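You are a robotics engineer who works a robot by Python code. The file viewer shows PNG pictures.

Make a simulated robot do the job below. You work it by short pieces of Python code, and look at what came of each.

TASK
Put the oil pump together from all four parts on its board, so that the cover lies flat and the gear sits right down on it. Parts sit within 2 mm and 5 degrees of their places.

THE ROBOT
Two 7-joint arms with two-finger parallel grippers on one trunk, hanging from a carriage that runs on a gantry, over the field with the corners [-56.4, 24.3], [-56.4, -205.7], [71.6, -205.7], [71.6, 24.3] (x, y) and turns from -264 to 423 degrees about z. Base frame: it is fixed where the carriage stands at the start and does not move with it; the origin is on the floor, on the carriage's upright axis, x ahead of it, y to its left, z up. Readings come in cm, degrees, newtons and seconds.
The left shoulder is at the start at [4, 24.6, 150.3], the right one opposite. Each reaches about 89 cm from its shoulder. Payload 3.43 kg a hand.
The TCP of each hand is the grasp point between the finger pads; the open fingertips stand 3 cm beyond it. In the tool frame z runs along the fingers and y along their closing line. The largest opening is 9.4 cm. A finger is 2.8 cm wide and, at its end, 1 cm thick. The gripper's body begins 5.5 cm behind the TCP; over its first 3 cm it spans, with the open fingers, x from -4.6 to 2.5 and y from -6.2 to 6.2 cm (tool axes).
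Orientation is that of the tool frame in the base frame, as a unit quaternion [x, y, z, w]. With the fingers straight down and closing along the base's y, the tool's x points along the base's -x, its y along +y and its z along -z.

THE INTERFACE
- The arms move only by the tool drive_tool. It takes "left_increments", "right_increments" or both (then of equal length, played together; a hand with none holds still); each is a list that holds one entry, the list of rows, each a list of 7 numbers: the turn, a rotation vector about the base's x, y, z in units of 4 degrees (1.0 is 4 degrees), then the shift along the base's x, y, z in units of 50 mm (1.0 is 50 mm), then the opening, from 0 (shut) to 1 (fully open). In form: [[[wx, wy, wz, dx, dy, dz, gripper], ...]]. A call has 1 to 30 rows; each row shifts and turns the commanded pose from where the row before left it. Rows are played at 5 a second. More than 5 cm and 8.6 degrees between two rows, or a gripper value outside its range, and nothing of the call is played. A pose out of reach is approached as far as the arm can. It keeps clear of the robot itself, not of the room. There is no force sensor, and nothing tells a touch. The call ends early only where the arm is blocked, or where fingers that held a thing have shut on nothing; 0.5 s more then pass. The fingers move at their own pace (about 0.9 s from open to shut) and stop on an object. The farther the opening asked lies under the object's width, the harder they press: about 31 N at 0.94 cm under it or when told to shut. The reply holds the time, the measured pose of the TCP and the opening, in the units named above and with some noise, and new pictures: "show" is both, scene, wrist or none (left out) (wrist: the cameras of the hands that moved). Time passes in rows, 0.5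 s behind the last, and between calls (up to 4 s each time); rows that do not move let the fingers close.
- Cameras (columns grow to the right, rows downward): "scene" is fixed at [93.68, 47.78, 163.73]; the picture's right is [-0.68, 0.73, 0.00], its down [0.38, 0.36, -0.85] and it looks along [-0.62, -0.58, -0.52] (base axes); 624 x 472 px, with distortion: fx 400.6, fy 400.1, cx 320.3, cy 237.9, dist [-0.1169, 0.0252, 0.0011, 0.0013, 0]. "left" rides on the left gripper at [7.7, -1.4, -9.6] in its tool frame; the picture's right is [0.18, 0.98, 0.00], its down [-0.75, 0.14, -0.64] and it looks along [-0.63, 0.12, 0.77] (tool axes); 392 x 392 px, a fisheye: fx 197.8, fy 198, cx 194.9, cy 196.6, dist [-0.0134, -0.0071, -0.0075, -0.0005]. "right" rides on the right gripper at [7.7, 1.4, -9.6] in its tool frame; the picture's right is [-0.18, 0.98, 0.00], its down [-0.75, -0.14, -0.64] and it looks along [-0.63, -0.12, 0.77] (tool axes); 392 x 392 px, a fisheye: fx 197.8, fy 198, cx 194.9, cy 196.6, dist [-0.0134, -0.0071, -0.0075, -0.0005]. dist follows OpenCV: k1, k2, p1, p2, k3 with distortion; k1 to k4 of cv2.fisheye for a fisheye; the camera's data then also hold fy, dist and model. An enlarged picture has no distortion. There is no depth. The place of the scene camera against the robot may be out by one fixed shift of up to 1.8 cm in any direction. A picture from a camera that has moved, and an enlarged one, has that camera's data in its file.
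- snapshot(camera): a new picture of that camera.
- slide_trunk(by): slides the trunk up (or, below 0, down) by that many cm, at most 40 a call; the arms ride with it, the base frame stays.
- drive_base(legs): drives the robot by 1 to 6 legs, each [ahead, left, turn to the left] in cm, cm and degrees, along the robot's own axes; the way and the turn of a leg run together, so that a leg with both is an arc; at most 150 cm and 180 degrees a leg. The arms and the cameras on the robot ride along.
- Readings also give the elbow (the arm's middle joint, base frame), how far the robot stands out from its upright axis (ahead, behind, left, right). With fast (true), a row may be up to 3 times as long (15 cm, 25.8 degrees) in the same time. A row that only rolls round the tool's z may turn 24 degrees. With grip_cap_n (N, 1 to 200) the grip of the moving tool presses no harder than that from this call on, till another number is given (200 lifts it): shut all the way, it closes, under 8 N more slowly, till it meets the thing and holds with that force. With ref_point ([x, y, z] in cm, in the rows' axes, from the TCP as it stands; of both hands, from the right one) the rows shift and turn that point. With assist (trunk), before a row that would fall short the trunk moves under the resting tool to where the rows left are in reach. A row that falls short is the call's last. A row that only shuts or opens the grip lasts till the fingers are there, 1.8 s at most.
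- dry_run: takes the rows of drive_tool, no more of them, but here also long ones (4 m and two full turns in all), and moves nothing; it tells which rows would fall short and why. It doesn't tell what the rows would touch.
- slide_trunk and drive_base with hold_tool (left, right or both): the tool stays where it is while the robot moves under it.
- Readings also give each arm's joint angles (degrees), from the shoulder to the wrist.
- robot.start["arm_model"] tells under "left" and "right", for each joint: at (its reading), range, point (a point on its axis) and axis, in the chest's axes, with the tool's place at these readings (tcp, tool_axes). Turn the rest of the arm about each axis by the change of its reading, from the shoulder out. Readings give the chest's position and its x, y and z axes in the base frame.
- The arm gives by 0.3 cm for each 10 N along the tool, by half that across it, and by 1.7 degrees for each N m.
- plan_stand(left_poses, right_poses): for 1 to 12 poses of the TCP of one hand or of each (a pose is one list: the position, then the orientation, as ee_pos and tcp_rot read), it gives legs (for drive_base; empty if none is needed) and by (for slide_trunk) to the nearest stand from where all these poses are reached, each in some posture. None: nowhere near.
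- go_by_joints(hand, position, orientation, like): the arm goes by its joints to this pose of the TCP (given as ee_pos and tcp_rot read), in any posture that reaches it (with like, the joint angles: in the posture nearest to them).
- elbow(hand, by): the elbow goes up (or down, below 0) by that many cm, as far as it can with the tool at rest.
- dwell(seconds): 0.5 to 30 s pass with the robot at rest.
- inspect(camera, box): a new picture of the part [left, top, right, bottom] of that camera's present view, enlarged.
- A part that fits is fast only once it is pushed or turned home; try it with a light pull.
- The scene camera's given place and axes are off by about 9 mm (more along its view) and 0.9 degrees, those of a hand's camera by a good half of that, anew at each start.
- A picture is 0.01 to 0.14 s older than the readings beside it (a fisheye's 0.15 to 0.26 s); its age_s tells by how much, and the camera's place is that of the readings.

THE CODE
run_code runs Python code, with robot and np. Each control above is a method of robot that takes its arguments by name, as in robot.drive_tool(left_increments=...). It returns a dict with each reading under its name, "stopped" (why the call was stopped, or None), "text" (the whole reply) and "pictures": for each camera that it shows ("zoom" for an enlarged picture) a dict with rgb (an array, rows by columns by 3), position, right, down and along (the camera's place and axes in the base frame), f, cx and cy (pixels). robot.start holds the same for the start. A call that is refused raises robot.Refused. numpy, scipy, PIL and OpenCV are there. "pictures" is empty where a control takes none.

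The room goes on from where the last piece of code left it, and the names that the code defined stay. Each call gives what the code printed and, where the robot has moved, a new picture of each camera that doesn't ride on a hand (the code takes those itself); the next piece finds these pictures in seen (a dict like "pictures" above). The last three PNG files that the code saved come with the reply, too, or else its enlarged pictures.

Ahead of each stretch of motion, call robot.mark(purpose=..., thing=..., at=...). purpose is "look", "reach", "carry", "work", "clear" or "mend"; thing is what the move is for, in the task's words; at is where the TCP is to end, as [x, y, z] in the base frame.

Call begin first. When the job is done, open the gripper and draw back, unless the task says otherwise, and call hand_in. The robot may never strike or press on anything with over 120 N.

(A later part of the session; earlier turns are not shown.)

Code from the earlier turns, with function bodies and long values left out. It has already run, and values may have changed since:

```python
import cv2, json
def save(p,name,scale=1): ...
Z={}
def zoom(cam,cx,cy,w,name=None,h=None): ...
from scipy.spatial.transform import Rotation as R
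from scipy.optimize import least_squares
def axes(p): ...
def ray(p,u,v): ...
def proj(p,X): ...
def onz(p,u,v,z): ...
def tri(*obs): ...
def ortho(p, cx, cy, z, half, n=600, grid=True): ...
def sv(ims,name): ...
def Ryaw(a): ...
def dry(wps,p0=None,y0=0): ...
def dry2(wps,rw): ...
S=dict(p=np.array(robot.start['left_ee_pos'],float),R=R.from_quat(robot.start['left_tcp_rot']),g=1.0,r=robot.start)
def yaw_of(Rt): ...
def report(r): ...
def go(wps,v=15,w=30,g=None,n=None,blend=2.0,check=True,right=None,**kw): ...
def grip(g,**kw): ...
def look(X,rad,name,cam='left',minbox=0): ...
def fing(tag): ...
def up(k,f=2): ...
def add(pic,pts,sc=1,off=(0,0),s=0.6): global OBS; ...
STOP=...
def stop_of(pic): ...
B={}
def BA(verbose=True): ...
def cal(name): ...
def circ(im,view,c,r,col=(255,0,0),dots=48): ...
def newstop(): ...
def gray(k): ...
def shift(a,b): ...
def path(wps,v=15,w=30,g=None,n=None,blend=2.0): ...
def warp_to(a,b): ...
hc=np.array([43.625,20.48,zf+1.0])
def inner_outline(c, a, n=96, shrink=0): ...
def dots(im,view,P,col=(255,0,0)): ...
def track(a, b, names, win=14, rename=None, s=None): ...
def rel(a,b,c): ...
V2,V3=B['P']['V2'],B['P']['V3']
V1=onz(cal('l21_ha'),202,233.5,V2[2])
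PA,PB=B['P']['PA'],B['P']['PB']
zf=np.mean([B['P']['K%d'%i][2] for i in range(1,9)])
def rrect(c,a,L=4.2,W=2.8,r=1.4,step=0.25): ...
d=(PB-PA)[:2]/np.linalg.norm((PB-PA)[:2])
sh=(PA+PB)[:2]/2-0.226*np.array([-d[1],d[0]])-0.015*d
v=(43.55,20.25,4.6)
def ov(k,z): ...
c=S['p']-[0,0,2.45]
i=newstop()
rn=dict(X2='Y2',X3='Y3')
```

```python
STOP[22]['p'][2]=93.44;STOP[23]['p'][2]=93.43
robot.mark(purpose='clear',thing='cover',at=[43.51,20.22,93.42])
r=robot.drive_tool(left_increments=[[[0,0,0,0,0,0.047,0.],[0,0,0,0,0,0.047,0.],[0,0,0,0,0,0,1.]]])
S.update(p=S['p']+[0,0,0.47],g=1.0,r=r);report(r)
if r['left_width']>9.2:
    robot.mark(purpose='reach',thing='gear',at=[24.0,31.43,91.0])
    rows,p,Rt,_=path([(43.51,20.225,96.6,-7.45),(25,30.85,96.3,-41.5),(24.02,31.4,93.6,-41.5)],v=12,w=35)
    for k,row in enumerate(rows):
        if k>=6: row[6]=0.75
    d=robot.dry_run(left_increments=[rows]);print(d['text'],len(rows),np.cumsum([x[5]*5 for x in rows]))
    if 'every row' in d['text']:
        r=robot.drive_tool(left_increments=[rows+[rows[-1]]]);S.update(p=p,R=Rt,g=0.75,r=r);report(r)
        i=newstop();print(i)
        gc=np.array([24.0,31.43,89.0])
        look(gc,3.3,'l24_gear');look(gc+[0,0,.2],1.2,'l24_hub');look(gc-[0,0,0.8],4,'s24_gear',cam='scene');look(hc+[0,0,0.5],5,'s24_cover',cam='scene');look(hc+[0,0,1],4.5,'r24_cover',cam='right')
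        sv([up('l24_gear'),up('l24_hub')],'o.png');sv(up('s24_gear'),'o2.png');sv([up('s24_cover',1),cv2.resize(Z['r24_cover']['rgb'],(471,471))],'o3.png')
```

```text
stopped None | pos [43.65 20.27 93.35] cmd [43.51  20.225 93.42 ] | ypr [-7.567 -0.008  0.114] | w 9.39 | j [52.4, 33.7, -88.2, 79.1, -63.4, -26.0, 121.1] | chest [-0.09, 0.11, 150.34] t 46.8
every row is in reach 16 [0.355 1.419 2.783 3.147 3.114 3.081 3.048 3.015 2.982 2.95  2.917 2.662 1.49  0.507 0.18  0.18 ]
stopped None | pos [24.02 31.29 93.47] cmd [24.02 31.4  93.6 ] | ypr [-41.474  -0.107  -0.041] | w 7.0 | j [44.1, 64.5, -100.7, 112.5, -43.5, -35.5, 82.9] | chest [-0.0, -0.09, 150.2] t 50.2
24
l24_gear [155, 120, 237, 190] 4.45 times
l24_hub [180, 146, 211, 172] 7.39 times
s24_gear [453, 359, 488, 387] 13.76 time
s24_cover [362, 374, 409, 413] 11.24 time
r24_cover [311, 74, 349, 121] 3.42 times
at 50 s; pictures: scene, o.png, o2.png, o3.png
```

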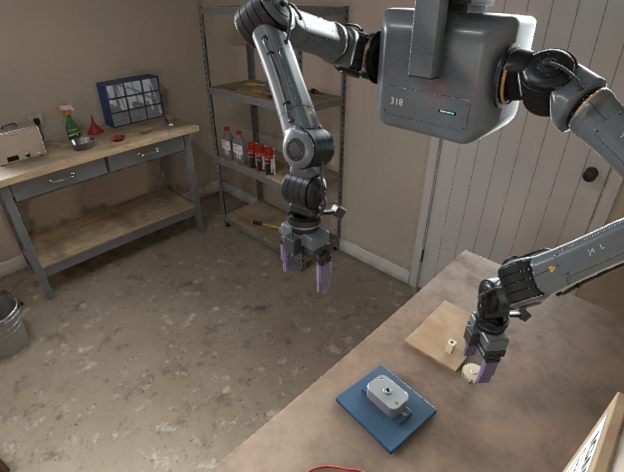

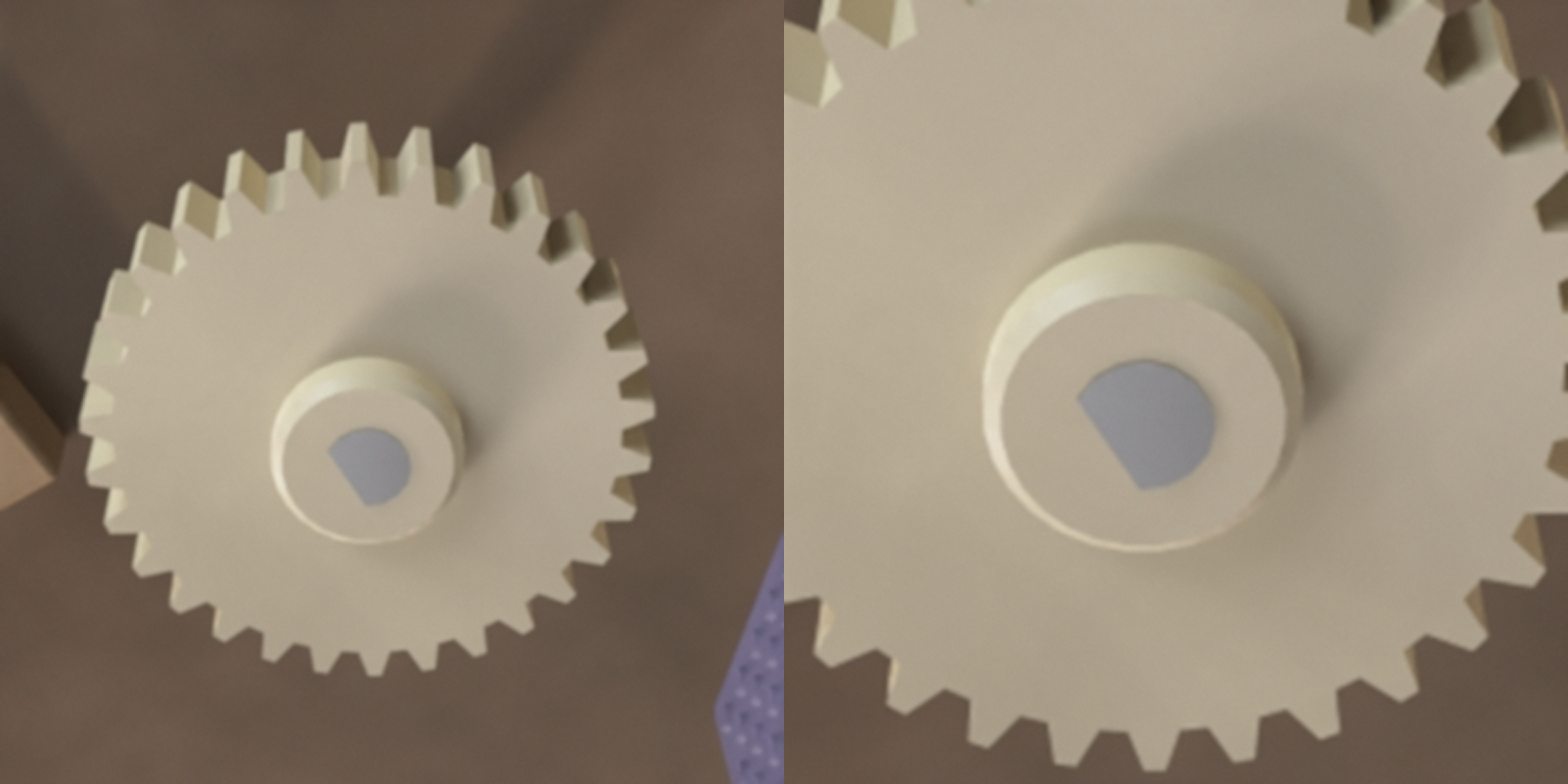

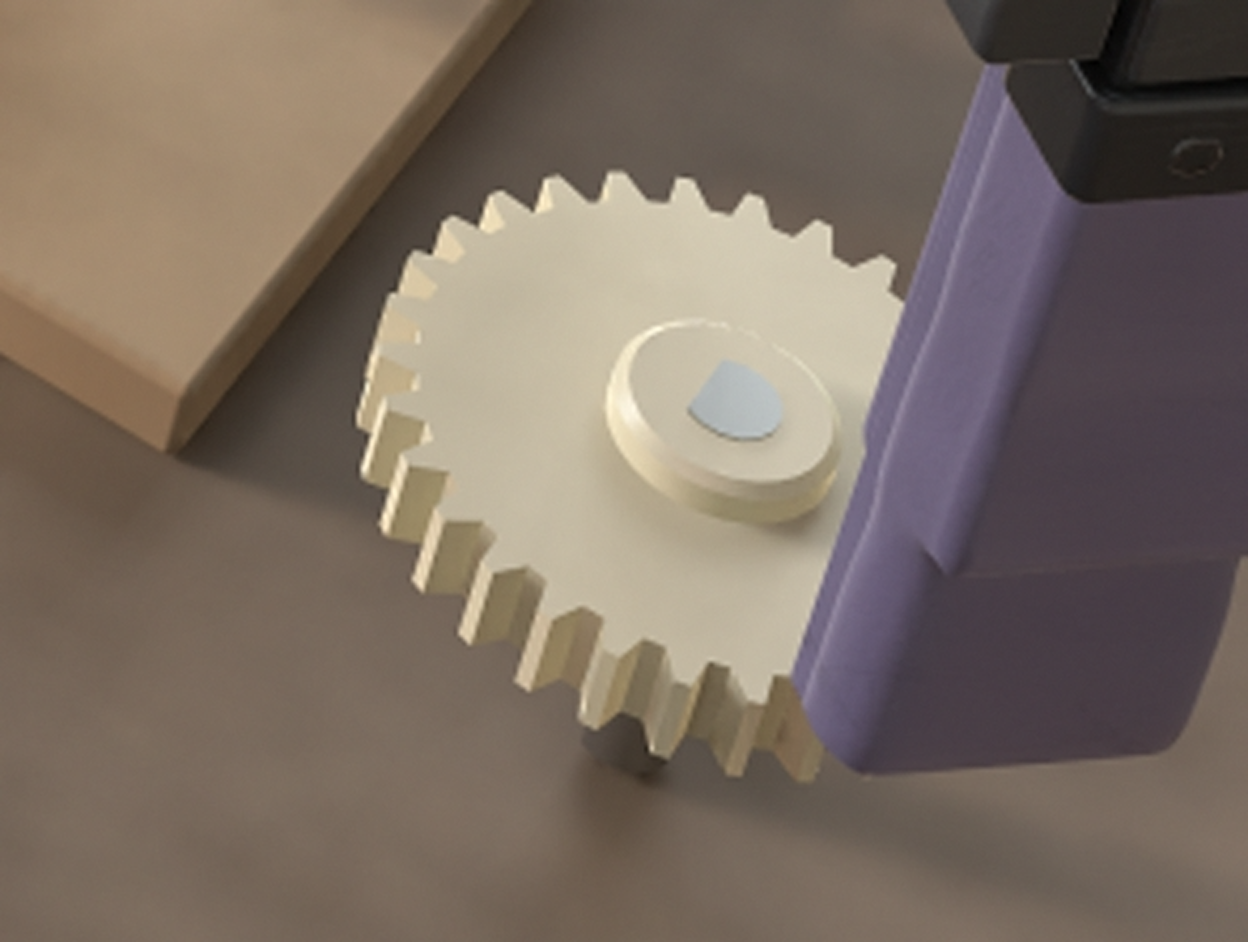

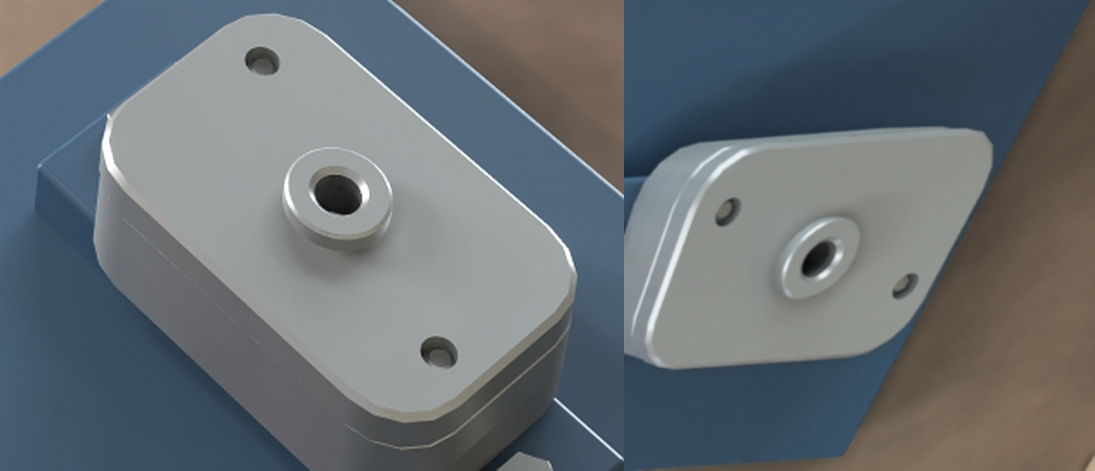

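```python
add('l24_hub',dict(T1=(294,399),T2=(356,490)),2,s=0.8);add('s24_gear',dict(T1=(726,359),T2=(688,405)),2,s=1)
pc=cal('l9_hub');kk=6.8/699
uv=proj(pc,[[24-3.4+(1018-700)*kk,31.6-3.4+(1001.5-700)*kk,89.3],[24-3.4+(1086-700)*kk,31.6-3.4+(1002-700)*kk,89.3]])
add('l9_hub',dict(T1=uv[0],T2=uv[1]),s=1.5)
BA(False);print(B['D'][-1],B['P']['T1'],B['P']['T2'])
from scipy.ndimage import map_coordinates,gaussian_filter
def teeth(gp):
    rt,rr,wt,wr=gp[:4];P=[]
    for k in range(30):
        a=np.radians(12*k);M=np.array([[np.cos(a),-np.sin(a)],[np.sin(a),np.cos(a)]])
        P+=[M@q for q in [(rr,-wr),(rt,-wt),(rt,wt),(rr,wr)]]
    return np.array(P)
def gR(pose): return R.from_rotvec([pose[3],pose[4],0],degrees=True)*R.from_euler('z',pose[5],degrees=True)
def gpts(pose,P,z): return gR(pose).apply(np.c_[P,np.full(len(P),z)])+pose[:3]
def draw_gear(k,pose,gp,f=2,L=3.95):
    im=up(k,f).copy();p=cal(k)
    def pl(X,col):
        for u,v in (proj(p,X)+.5)*f-.5: cv2.circle(im,(int(u*16),int(v*16)),16,col,-1,cv2.LINE_AA,4)
    T=teeth(gp);pl(gpts(pose,T,0),(255,0,0));pl(gpts(pose,T[np.isin(np.arange(120)%4,[1,2])],-gp[4]),(0,200,0))
    t=np.linspace(0,2*np.pi,28,endpoint=False);D=np.c_[np.minimum(.4*np.cos(t),.23),.4*np.sin(t)]
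    pl(gpts(pose,D,gp[5]),(0,0,255));pl(gpts(pose,D,-L),(0,255,255));return im
T1,T2=B['P']['T1'],B['P']['T2'];gtop=(T1+T2)/2+[0,0.23,0]
gp=np.array([2.67,2.38,0.07,0.17,0.8,0.42]);pose=np.r_[gtop-[0,0,0.42],0,0,-89.3]
sv(draw_gear('l24_gear',pose,gp,3),'o.png');sv(draw_gear('s23_gear',pose,gp),'o2.png');print(pose)
```

```text
[-0.01   0.05  -0.059  0.018 -0.006 -0.012] [23.733 31.182 89.321] [24.4   31.177 89.333]
[ 24.066  31.409  88.907   0.      0.    -89.3  ]
at 50 s; pictures: o.png, o2.png
```

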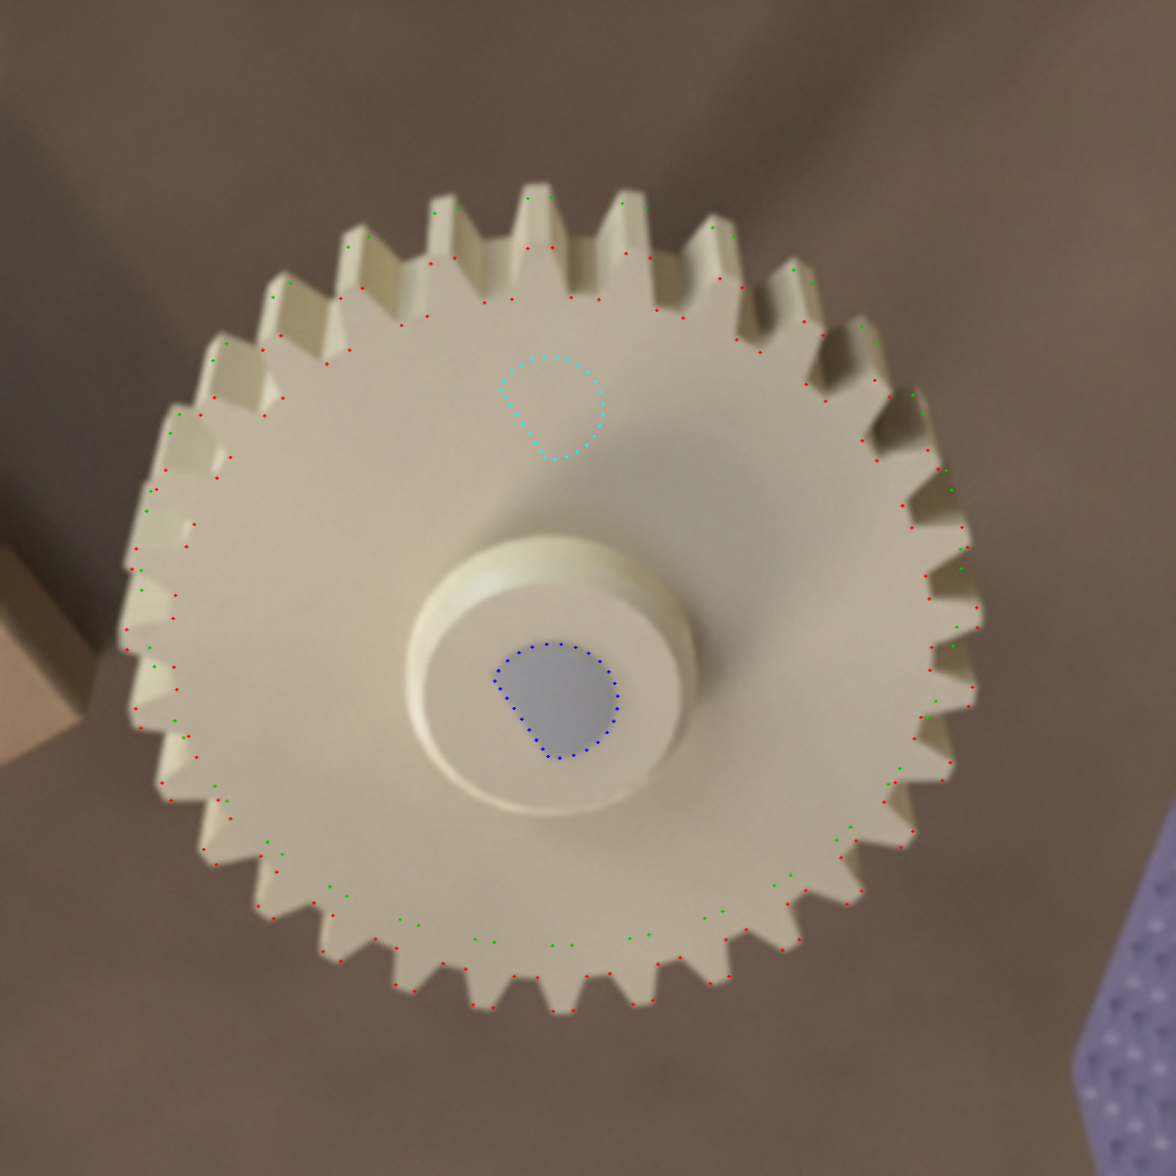

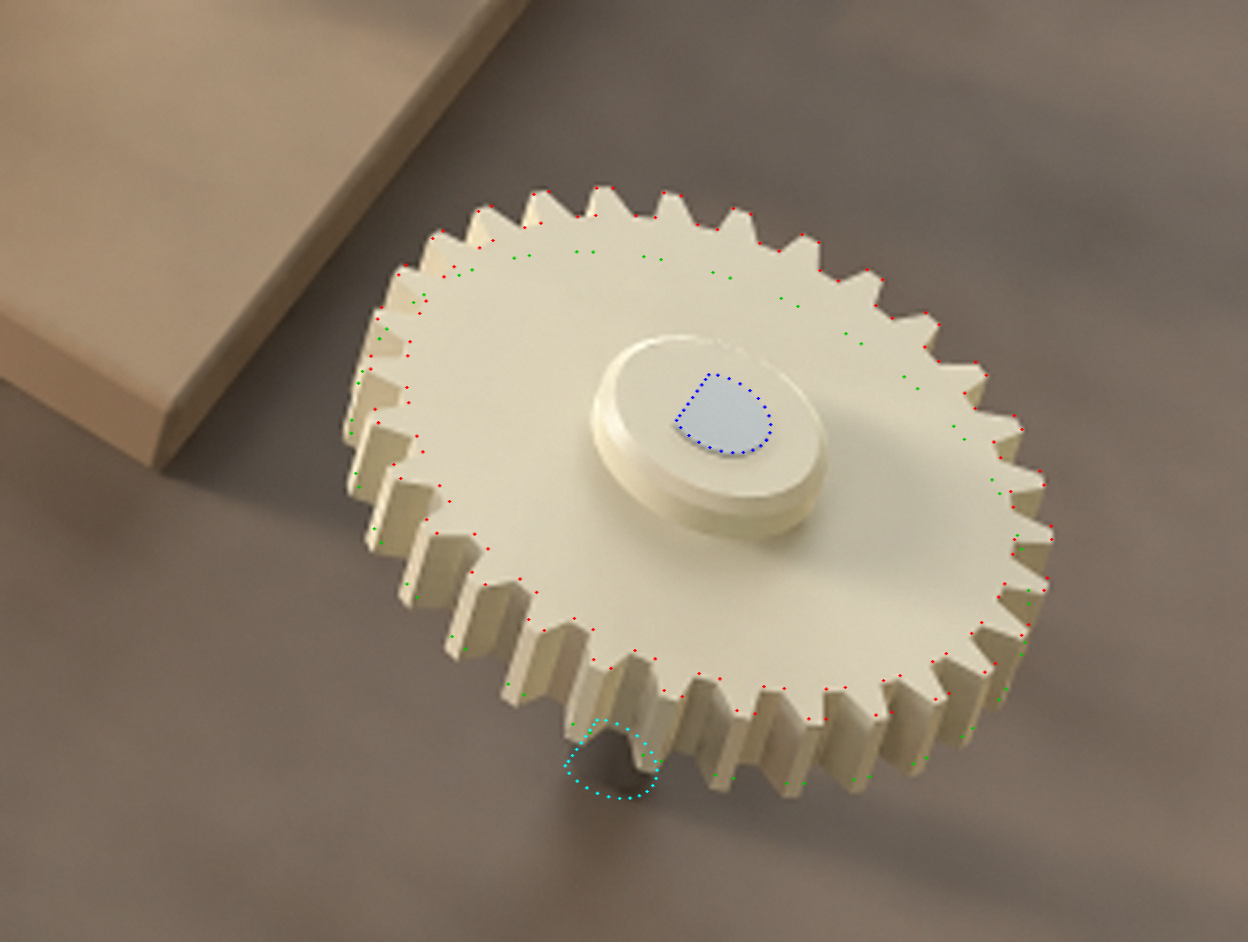

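```python
def gear_samples(gp):
    T=teeth(gp);T2=np.roll(T,-1,0);mid=(T+T2)/2;d=T2-T;d/=np.linalg.norm(d,axis=1)[:,None]
    t=np.linspace(np.radians(70),np.radians(290),14)
    Dm=np.r_[np.c_[gp[6]*np.cos(t),gp[6]*np.sin(t)],np.c_[np.full(5,gp[7]),np.linspace(-.2,.2,5)]];Dd=np.r_[np.c_[-np.sin(t),np.cos(t)],np.tile([0,1.],(5,1))]
    X=np.r_[np.c_[mid,np.zeros(120)],np.c_[mid,np.full(120,-gp[4])],np.c_[Dm,np.full(19,gp[5])]]
    Dv=np.c_[np.r_[d,d,Dd],np.zeros(259)];return X,Dv
def gear_mask(p,pose,gp,ss=3):
    H,W=p['rgb'].shape[:2];m=np.zeros((H*ss,W*ss),np.uint8);T=teeth(gp)
    a=((proj(p,gpts(pose,T,0))+.5)*ss-.5)*16;b=((proj(p,gpts(pose,T,-gp[4]))+.5)*ss-.5)*16
    for poly in [a,b]+[np.array([a[i-1],a[i],b[i],b[i-1]]) for i in range(120)]: cv2.fillPoly(m,[poly.astype(np.int32)],255,8,4)
    return m
def gear_edges(k,pose,gp,rng,chan):
    p=cal(k);X,Dv=gear_samples(gp);Rg=gR(pose);uv=proj(p,Rg.apply(X)+pose[:3]);t=proj(p,Rg.apply(X+0.01*Dv)+pose[:3])-uv;t/=np.linalg.norm(t,axis=1)[:,None]
    o=proj(p,Rg.apply(X+0.01*np.c_[Dv[:,1],-Dv[:,0],Dv[:,2]])+pose[:3])-uv
    n=np.c_[t[:,1],-t[:,0]];n*=np.sign((n*o).sum(1))[:,None]
    m=gear_mask(p,pose,gp);rgb=p['rgb'].astype(float);H,W=rgb.shape[:2]
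    Is={'lum':rgb[...,1],'yel':(rgb[...,0]+rgb[...,1])/2-rgb[...,2],'red':rgb[...,0]};Is={a:gaussian_filter(b,0.7) for a,b in Is.items()}
    s=np.arange(-rng,rng+.01,.25);out=[]
    for j in range(len(X)):
        q=uv[j]
        if not(rng+2<q[0]<W-rng-3 and rng+2<q[1]<H-rng-3): continue
        if j<240:
            e=((q+1.2*n[j]+.5)*3).astype(int);e2=((q+3.5*n[j]+.5)*3).astype(int)
            if m[e[1],e[0]] or m[e2[1],e2[0]]: continue
            e=(q-(rng+1)*n[j]).round().astype(int)
            if Is['yel'][e[1],e[0]]<8: continue
        I=Is[chan] if j<240 else -Is['red']
        pr=np.mean([map_coordinates(I,[q[1]+s*n[j,1]+w*t[j,1],q[0]+s*n[j,0]+w*t[j,0]],order=1) for w in(-1,0,1)],0)
        g=-np.gradient(gaussian_filter(pr,2));b=g.argmax()
        if 1<b<len(s)-2 and g[b]>(0.9 if chan!='yel' or j>=240 else 0.4):
            off=s[b]+.25*.5*(g[b-1]-g[b+1])/(g[b-1]-2*g[b]+g[b+1]);out.append((j,*(q+off*n[j]),*n[j]))
    return p,np.array(out)
def fit_gear(keys,pose,gp,shape=False,tilt=True,chan='lum',rngs=(7,5,4,3)):
    pose=pose.copy();gp=gp.copy()
    for rng in rngs:
        Es=[gear_edges(k,pose,gp,rng,chan) for k in keys];Es=[e for e in Es if len(e[1])]
        def res(x):
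            ps=x[:6];g=x[6:] if shape else gp;X,_=gear_samples(g);Xw=gR(ps).apply(X)+ps[:3]
            return np.r_[np.concatenate([((proj(p,Xw[e[:,0].astype(int)])-e[:,1:3])*e[:,3:]).sum(1) for p,e in Es]),ps[3:5]*(0.01 if tilt else 100)]
        sol=least_squares(res,np.r_[pose,gp] if shape else pose,loss='cauchy',f_scale=rng/6)
        pose=sol.x[:6]
        if shape: gp=sol.x[6:]
    print(keys,[len(e[1]) for e in Es],'med',np.median(np.abs(sol.fun)).round(2),'pose',pose,'tip',gpts(pose,np.zeros((1,2)),-4.0)[0],gp if shape else '')
    return pose,gp
gp=np.array([2.70,2.40,0.07,0.17,0.9,0.44,0.4,0.23]);pose=np.array([24.066,31.409,88.89,0,0,-89.3])
pose,gp=fit_gear(['l24_gear','s23_gear'],pose,gp,shape=True,tilt=False)
pose0=pose.copy()
fit_gear(['l24_gear','s23_gear'],pose,gp);fit_gear(['l24_gear'],pose,gp);fit_gear(['l9_gear'],pose,gp);fit_gear(['s23_gear'],pose,gp)
tp,tR=B['T'][24];print('in tool',(pose[:3]-tp)@tR,tp)
```

```text
['l24_gear', 's23_gear'] [19, 19] med 0.26 pose [   24.072    31.391 -1592.043    -0.        0.      -89.697] tip [   24.072    31.391 -1596.043] [  440.155    37.318   321.33   -332.728 -1860.53   1681.328     0.416     0.227]
['l24_gear', 's23_gear'] [19, 19] med 0.21 pose [  -29.092    -3.179 -1590.845    -1.178     1.812   -90.069] tip [  -29.219    -3.261 -1594.842] 
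['l24_gear'] [19] med 0.07 pose [   35.098   -45.142 -1590.497    -2.607    -0.372   -89.028] tip [   35.124   -45.324 -1594.493] 
['l9_gear'] [19] med 0.07 pose [   -0.375   158.761 -1587.602     4.329     0.835   -89.759] tip [   -0.433   159.063 -1591.59 ] 
['s23_gear'] [19] med 0.13 pose [  -16.548    18.328 -1591.199    -0.447     1.394   -90.176] tip [  -16.645    18.297 -1595.198] 
in tool [  -0.319   -0.512 1685.584] [24.01  31.45  93.541]
at 50 s; pictures: none, as the robot has not moved
```

```python
gp=np.array([2.70,2.40,0.07,0.17,0.9,0.44,0.4,0.23]);pose=np.array([24.066,31.409,88.89,0,0,-89.3])
for k in ['l24_gear','s23_gear']:
    p,e=gear_edges(k,pose,gp,7,'lum');print(len(e),e[:,0])
m=gear_mask(cal('l24_gear'),pose,gp);sv(m,'o.png');print(m.mean())
```

```text
98 [  1.   2.   5.   6.   7.   8.   9.  10.  11.  12.  13.  14.  15.  16.  17.  18.  19.  20.  21.  22.  23.  24.  25.  26.  27.  28.  29.  30.  31.
  32.  33.  35.  36.  37.  40.  41.  44.  45.  48.  49.  53.  57.  61. 101. 105. 109. 113. 114. 117. 118. 173. 177. 181. 185. 189. 190. 193. 194.
 195. 196. 197. 198. 199. 200. 201. 202. 203. 204. 205. 206. 207. 208. 209. 212. 213. 216. 217. 221. 225. 240. 241. 242. 243. 244. 245. 246. 247.
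 248. 249. 250. 251. 252. 253. 254. 255. 256. 257. 258.]
93 [  1.   5.  65.  69.  73.  74.  77.  78.  81.  82.  83.  85.  86.  87.  88.  89.  90.  91.  92.  93.  94.  95.  96.  97.  98.  99. 100. 101. 102.
 103. 104. 105. 107. 108. 109. 112. 113. 116. 117. 125. 129. 133. 134. 137. 138. 141. 142. 143. 145. 146. 147. 148. 149. 150. 151. 152. 153. 154.
 155. 156. 157. 158. 159. 160. 161. 162. 163. 164. 165. 169. 173. 177. 181. 185. 240. 241. 242. 243. 244. 245. 246. 247. 248. 249. 250. 251. 252.
 253. 254. 255. 256. 257. 258.]
96.72301254685547
at 50 s; pictures: o.png
```

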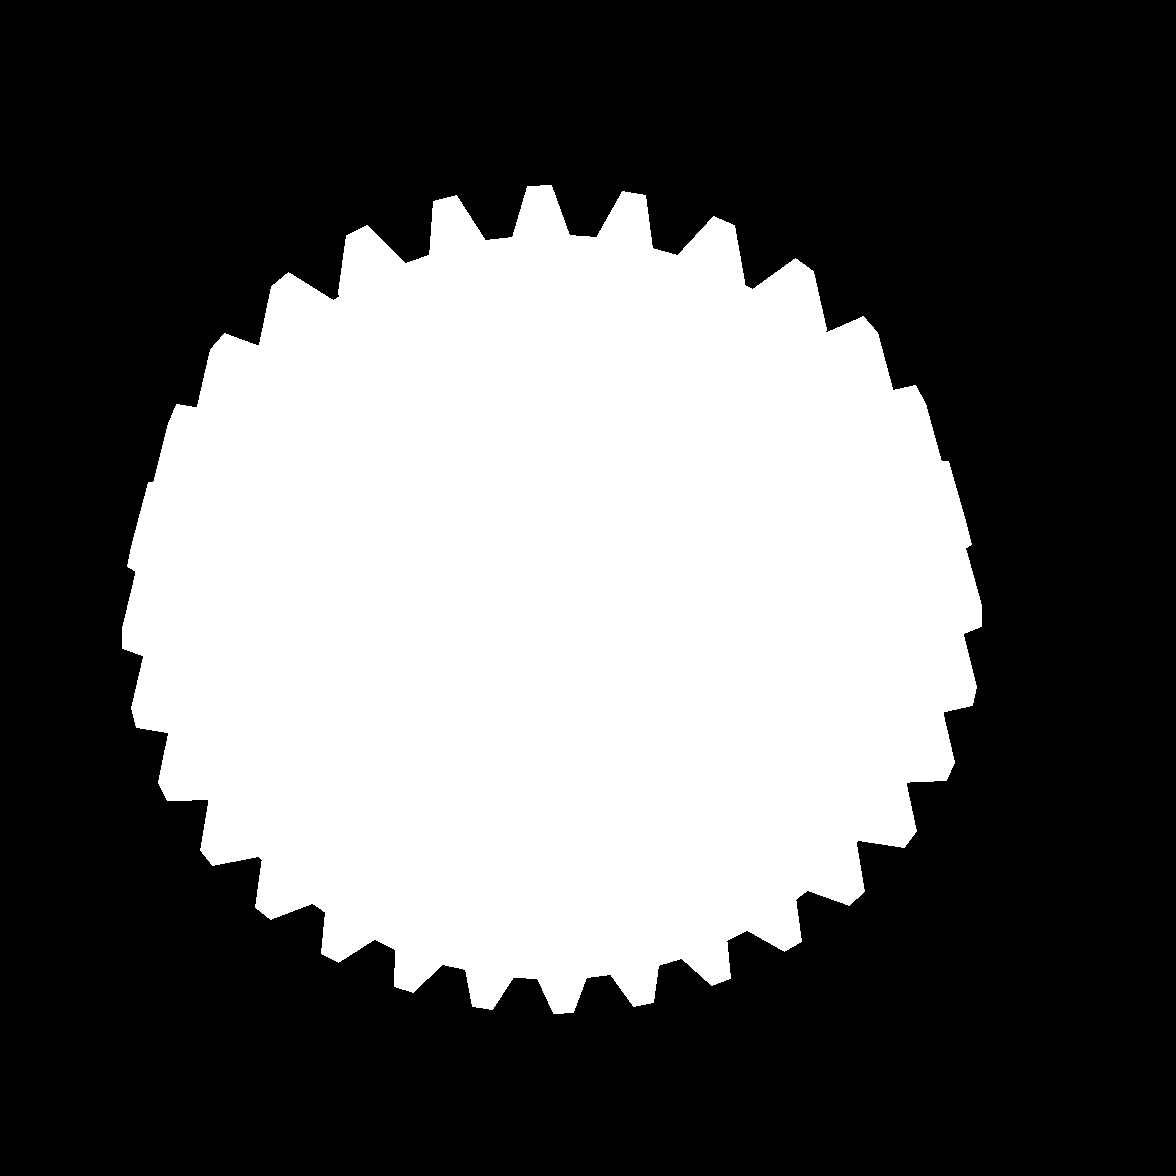

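```python
def fit_gear(keys,pose,gp,shape=False,tilt=True,chan='lum',rngs=(7,5,4,3)):
    pose=pose.copy();gp=gp.copy()
    for rng in rngs:
        Es=[gear_edges(k,pose,gp,rng,chan) for k in keys];Es=[e for e in Es if len(e[1])]
        sc=np.array([.05,.05,.05,1,1,1])
        def res(x):
            ps=pose+x[:6]*sc;g=gp+x[6:]*.02 if shape else gp;X,_=gear_samples(g);Xw=gR(ps).apply(X)+ps[:3]
            return np.r_[np.concatenate([((proj(p,Xw[e[:,0].astype(int)])-e[:,1:3])*e[:,3:]).sum(1) for p,e in Es]),ps[3:5]*(0.01 if tilt else 100),x*0.1]
        sol=least_squares(res,np.zeros(14 if shape else 6),loss='soft_l1',f_scale=rng/10)
        pose=pose+sol.x[:6]*sc
        if shape: gp=gp+sol.x[6:]*.02
    print(keys,[len(e[1]) for e in Es],'med',np.median(np.abs(sol.fun)).round(2),'pose',pose,'tip',gpts(pose,np.zeros((1,2)),-4.0)[0],gp if shape else '')
    return pose,gp
pose,gp=fit_gear(['l24_gear','s23_gear'],pose,gp,shape=True,tilt=False)
pose0=pose.copy()
fit_gear(['l24_gear','s23_gear'],pose,gp);fit_gear(['l24_gear'],pose,gp);fit_gear(['l9_gear'],pose,gp);fit_gear(['s23_gear'],pose,gp)
tp,tR=B['T'][24];print('in tool',(pose[:3]-tp)@tR,tp)
```

```text
['l24_gear', 's23_gear'] [97, 92] med 0.21 pose [ 24.071  31.396  88.867  -0.001  -0.    -89.35 ] tip [24.071 31.396 84.867] [2.713 2.408 0.069 0.169 0.888 0.42  0.414 0.231]
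['l24_gear', 's23_gear'] [97, 92] med 0.21 pose [ 24.07   31.397  88.866  -0.146  -0.023 -89.344] tip [24.072 31.387 84.866] 
['l24_gear'] [97] med 0.07 pose [ 24.056  31.401  88.899   0.289   0.111 -89.153] tip [24.049 31.421 84.899] 
['l9_gear'] [88] med 0.09 pose [ 24.059  31.413  88.876   0.343   0.043 -89.396] tip [24.056 31.437 84.877] 
['s23_gear'] [92] med 0.14 pose [ 23.852  31.352  88.627  -0.032   0.289 -89.492] tip [23.832 31.35  84.628] 
in tool [-0.082 -0.002  4.674] [24.01  31.45  93.541]
at 50 s; pictures: none, as the robot has not moved
```

```python
r=go([(24.08,31.35,90.98,-41.35)],v=3.5,g=0.68)
S['r']=robot.dwell(seconds=0.5)
i=newstop();print(i)
look(gc,3.3,'l25_gear');look(gc+[0,0,.2],1.2,'l25_hub')
ps,_=fit_gear(['l25_gear'],pose0,gp,rngs=(10,8,5,4,3))
tp=S['p']+B['D'][-1,:3];tR=S['R'].as_matrix();e=(ps[:3]-tp)@tR;print('in tool',e)
sv(draw_gear('l25_gear',ps,gp,2),'o.png')
```

```text
stopped None | pos [24.05 31.43 90.89] cmd [24.08 31.35 90.98] | ypr [-41.474  -0.107  -0.041] | w 6.4 | j [42.0, 62.1, -101.2, 107.9, -39.8, -34.7, 80.0] | chest [-0.0, -0.09, 150.2] t 51.7
25
l25_gear [146, 131, 239, 209] 3.97 times
l25_hub [175, 161, 210, 190] 7.39 times
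['l25_gear'] [94] med 0.07 pose [ 24.071  31.297  88.769   0.334   0.099 -89.023] tip [24.064 31.321 84.769] 
in tool [-0.069 -0.077  2.152]
at 52 s; pictures: scene, o.png
```

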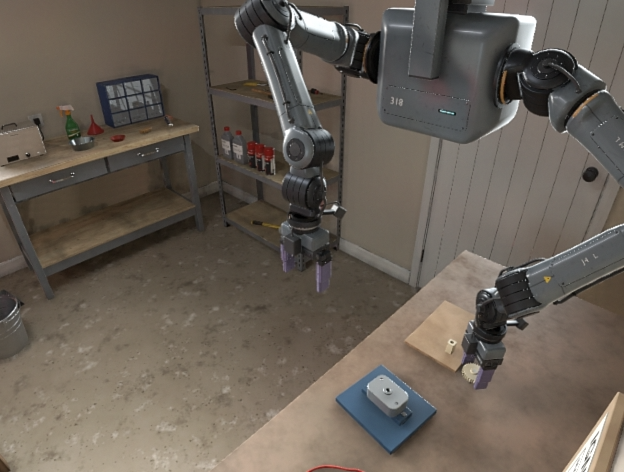

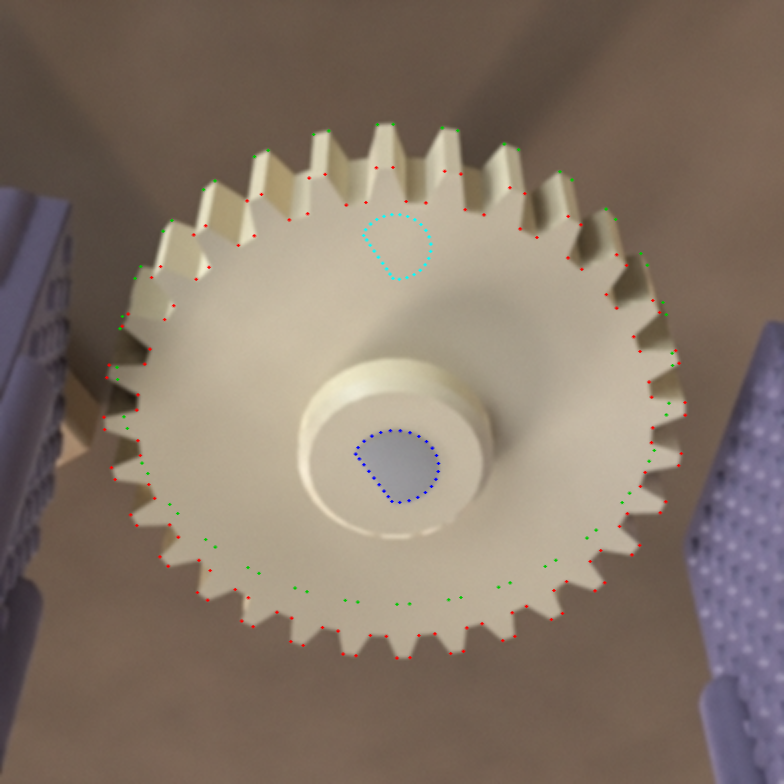

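```python
ps25=ps
r=grip(0.0,grip_cap_n=25)
i=newstop();print(i)
look(gc,3.3,'l26_gear');look(gc-[0,0,0.8],4,'s26_gear',cam='scene')
ps26,_=fit_gear(['l26_gear'],ps25+[0.05,0.06,0,0,0,0],gp,rngs=(8,5,4,3))
print('in tool',(ps26[:3]-tp)@tR)
sv(draw_gear('l26_gear',ps26,gp,2),'o.png');sv(draw_gear('s26_gear',pose0,gp,2),'o2.png')
```

```text
stopped None | pos [24.03 31.44 90.89] cmd [24.08 31.35 90.98] | ypr [-41.474  -0.107  -0.041] | w 5.15 | j [42.0, 62.1, -101.2, 107.9, -39.8, -34.8, 80.0] | chest [-0.0, -0.09, 150.2] t 53.4
26
l26_gear [146, 131, 239, 209] 3.97 times
s26_gear [453, 359, 488, 387] 13.76 time
['l26_gear'] [91] med 0.09 pose [ 24.107  31.354  88.768   0.365   0.138 -88.891] tip [24.098 31.38  84.768] 
in tool [-0.058 -0.01   2.153]
at 53 s; pictures: scene, o.png, o2.png
```

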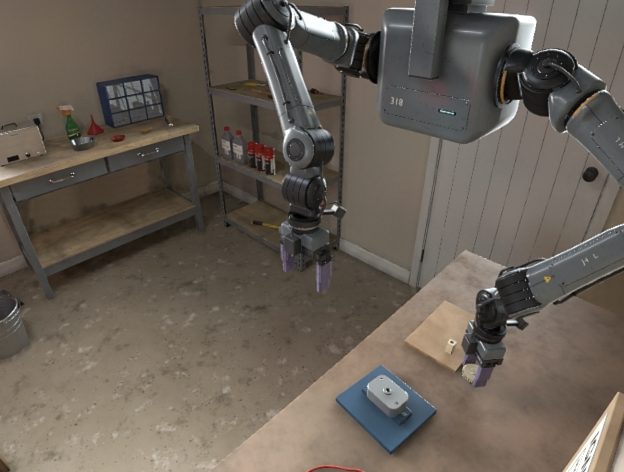

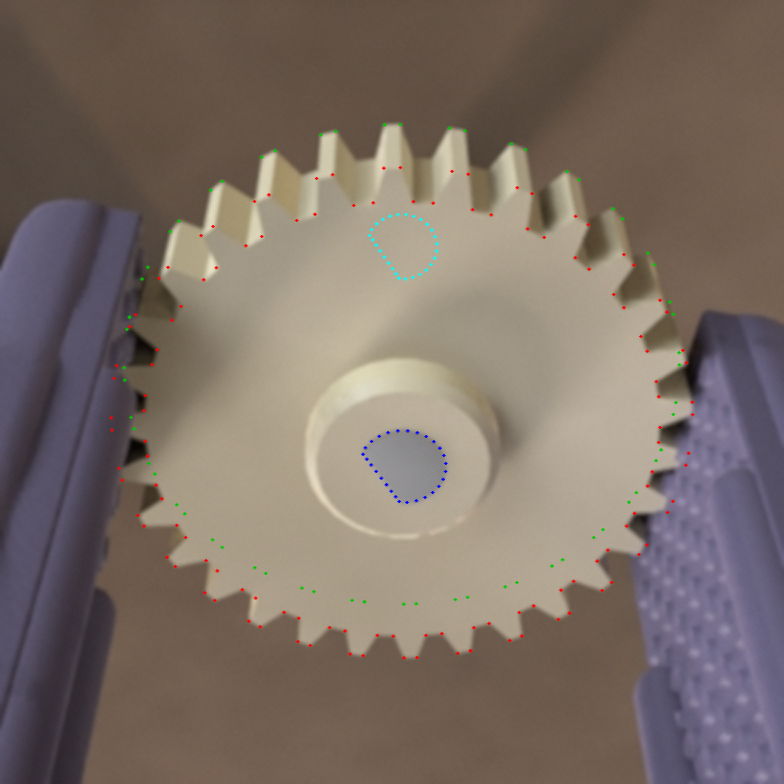

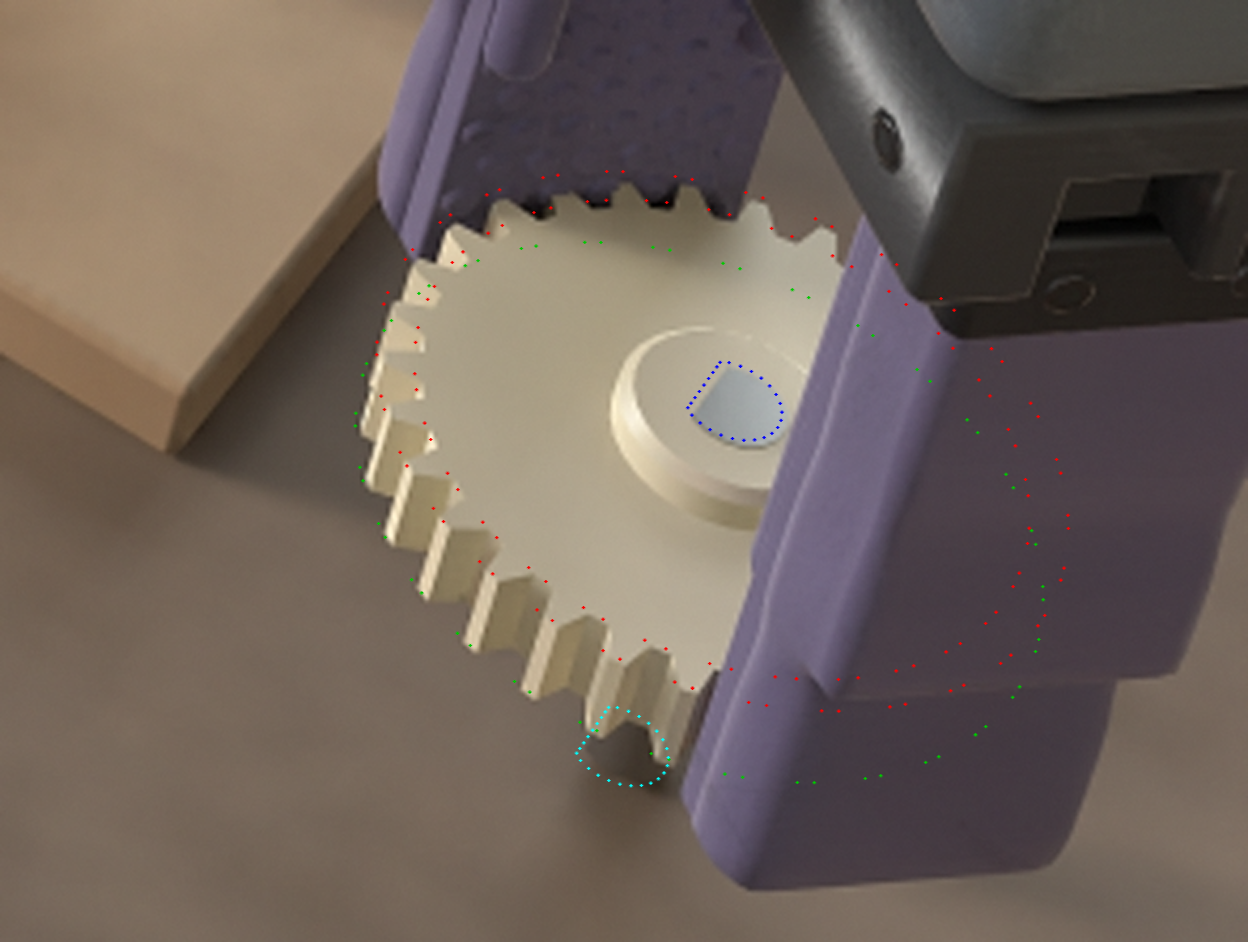

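```python
robot.mark(purpose='carry',thing='gear',at=[43.5,20.2,94.4])
r=go([(24.08,31.35,94.5,-41.35),(29,28.5,99.2,-27),(43.5,20.2,99.6,16.05),(43.5,20.2,98.0,16.05)],v=11,w=35,show='wrist')
if r:
    S['r']=robot.dwell(seconds=0.5)
    i=newstop();print(i)
    c=S['p']-[0,0,2.15]
    look(c,3.3,'l27_gear');look(hc+[0,0,3],5,'s27_gear',cam='scene');look(hc+[0,0,3],5,'r27_gear',cam='right');look(hc+[0,0,1.5],2.5,'r27_tip',cam='right')
    look([*PA[:2],90.96],1,'l27_ha',minbox=46);look(B['P']['C1'],1,'l27_c1',minbox=30);look(B['P']['C2'],1,'l27_c2',minbox=30)
    sv([[up('l27_gear'),up('r27_gear')],[up('l27_ha'),up('r27_tip')]],'o.png');sv(up('s27_gear'),'o2.png');sv([up(k,1) for k in ['l27_c1','l27_c2']],'o3.png')
```

```text
stopped None | pos [43.61 20.22 97.87] cmd [43.5 20.2 98. ] | ypr [16.325  0.016  0.113] | w 5.15 | j [54.1, 36.6, -84.0, 86.5, -71.1, -27.0, 150.1] | chest [-0.01, 0.13, 150.35] t 57.4
27
l27_gear [147, 128, 240, 207] 3.95 times
s27_gear [363, 366, 410, 406] 11.04 time
r27_gear [315, 74, 357, 128] 2.82 times
r27_tip [322, 85, 343, 112] 6.25 times
l27_ha [149, 91, 196, 138] 6.57 times
l27_c1 [150, 17, 181, 48] 4.61 times
l27_c2 [273, 106, 304, 137] 7.39 times
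at 58 s; pictures: scene, o.png, o2.png, o3.png
```

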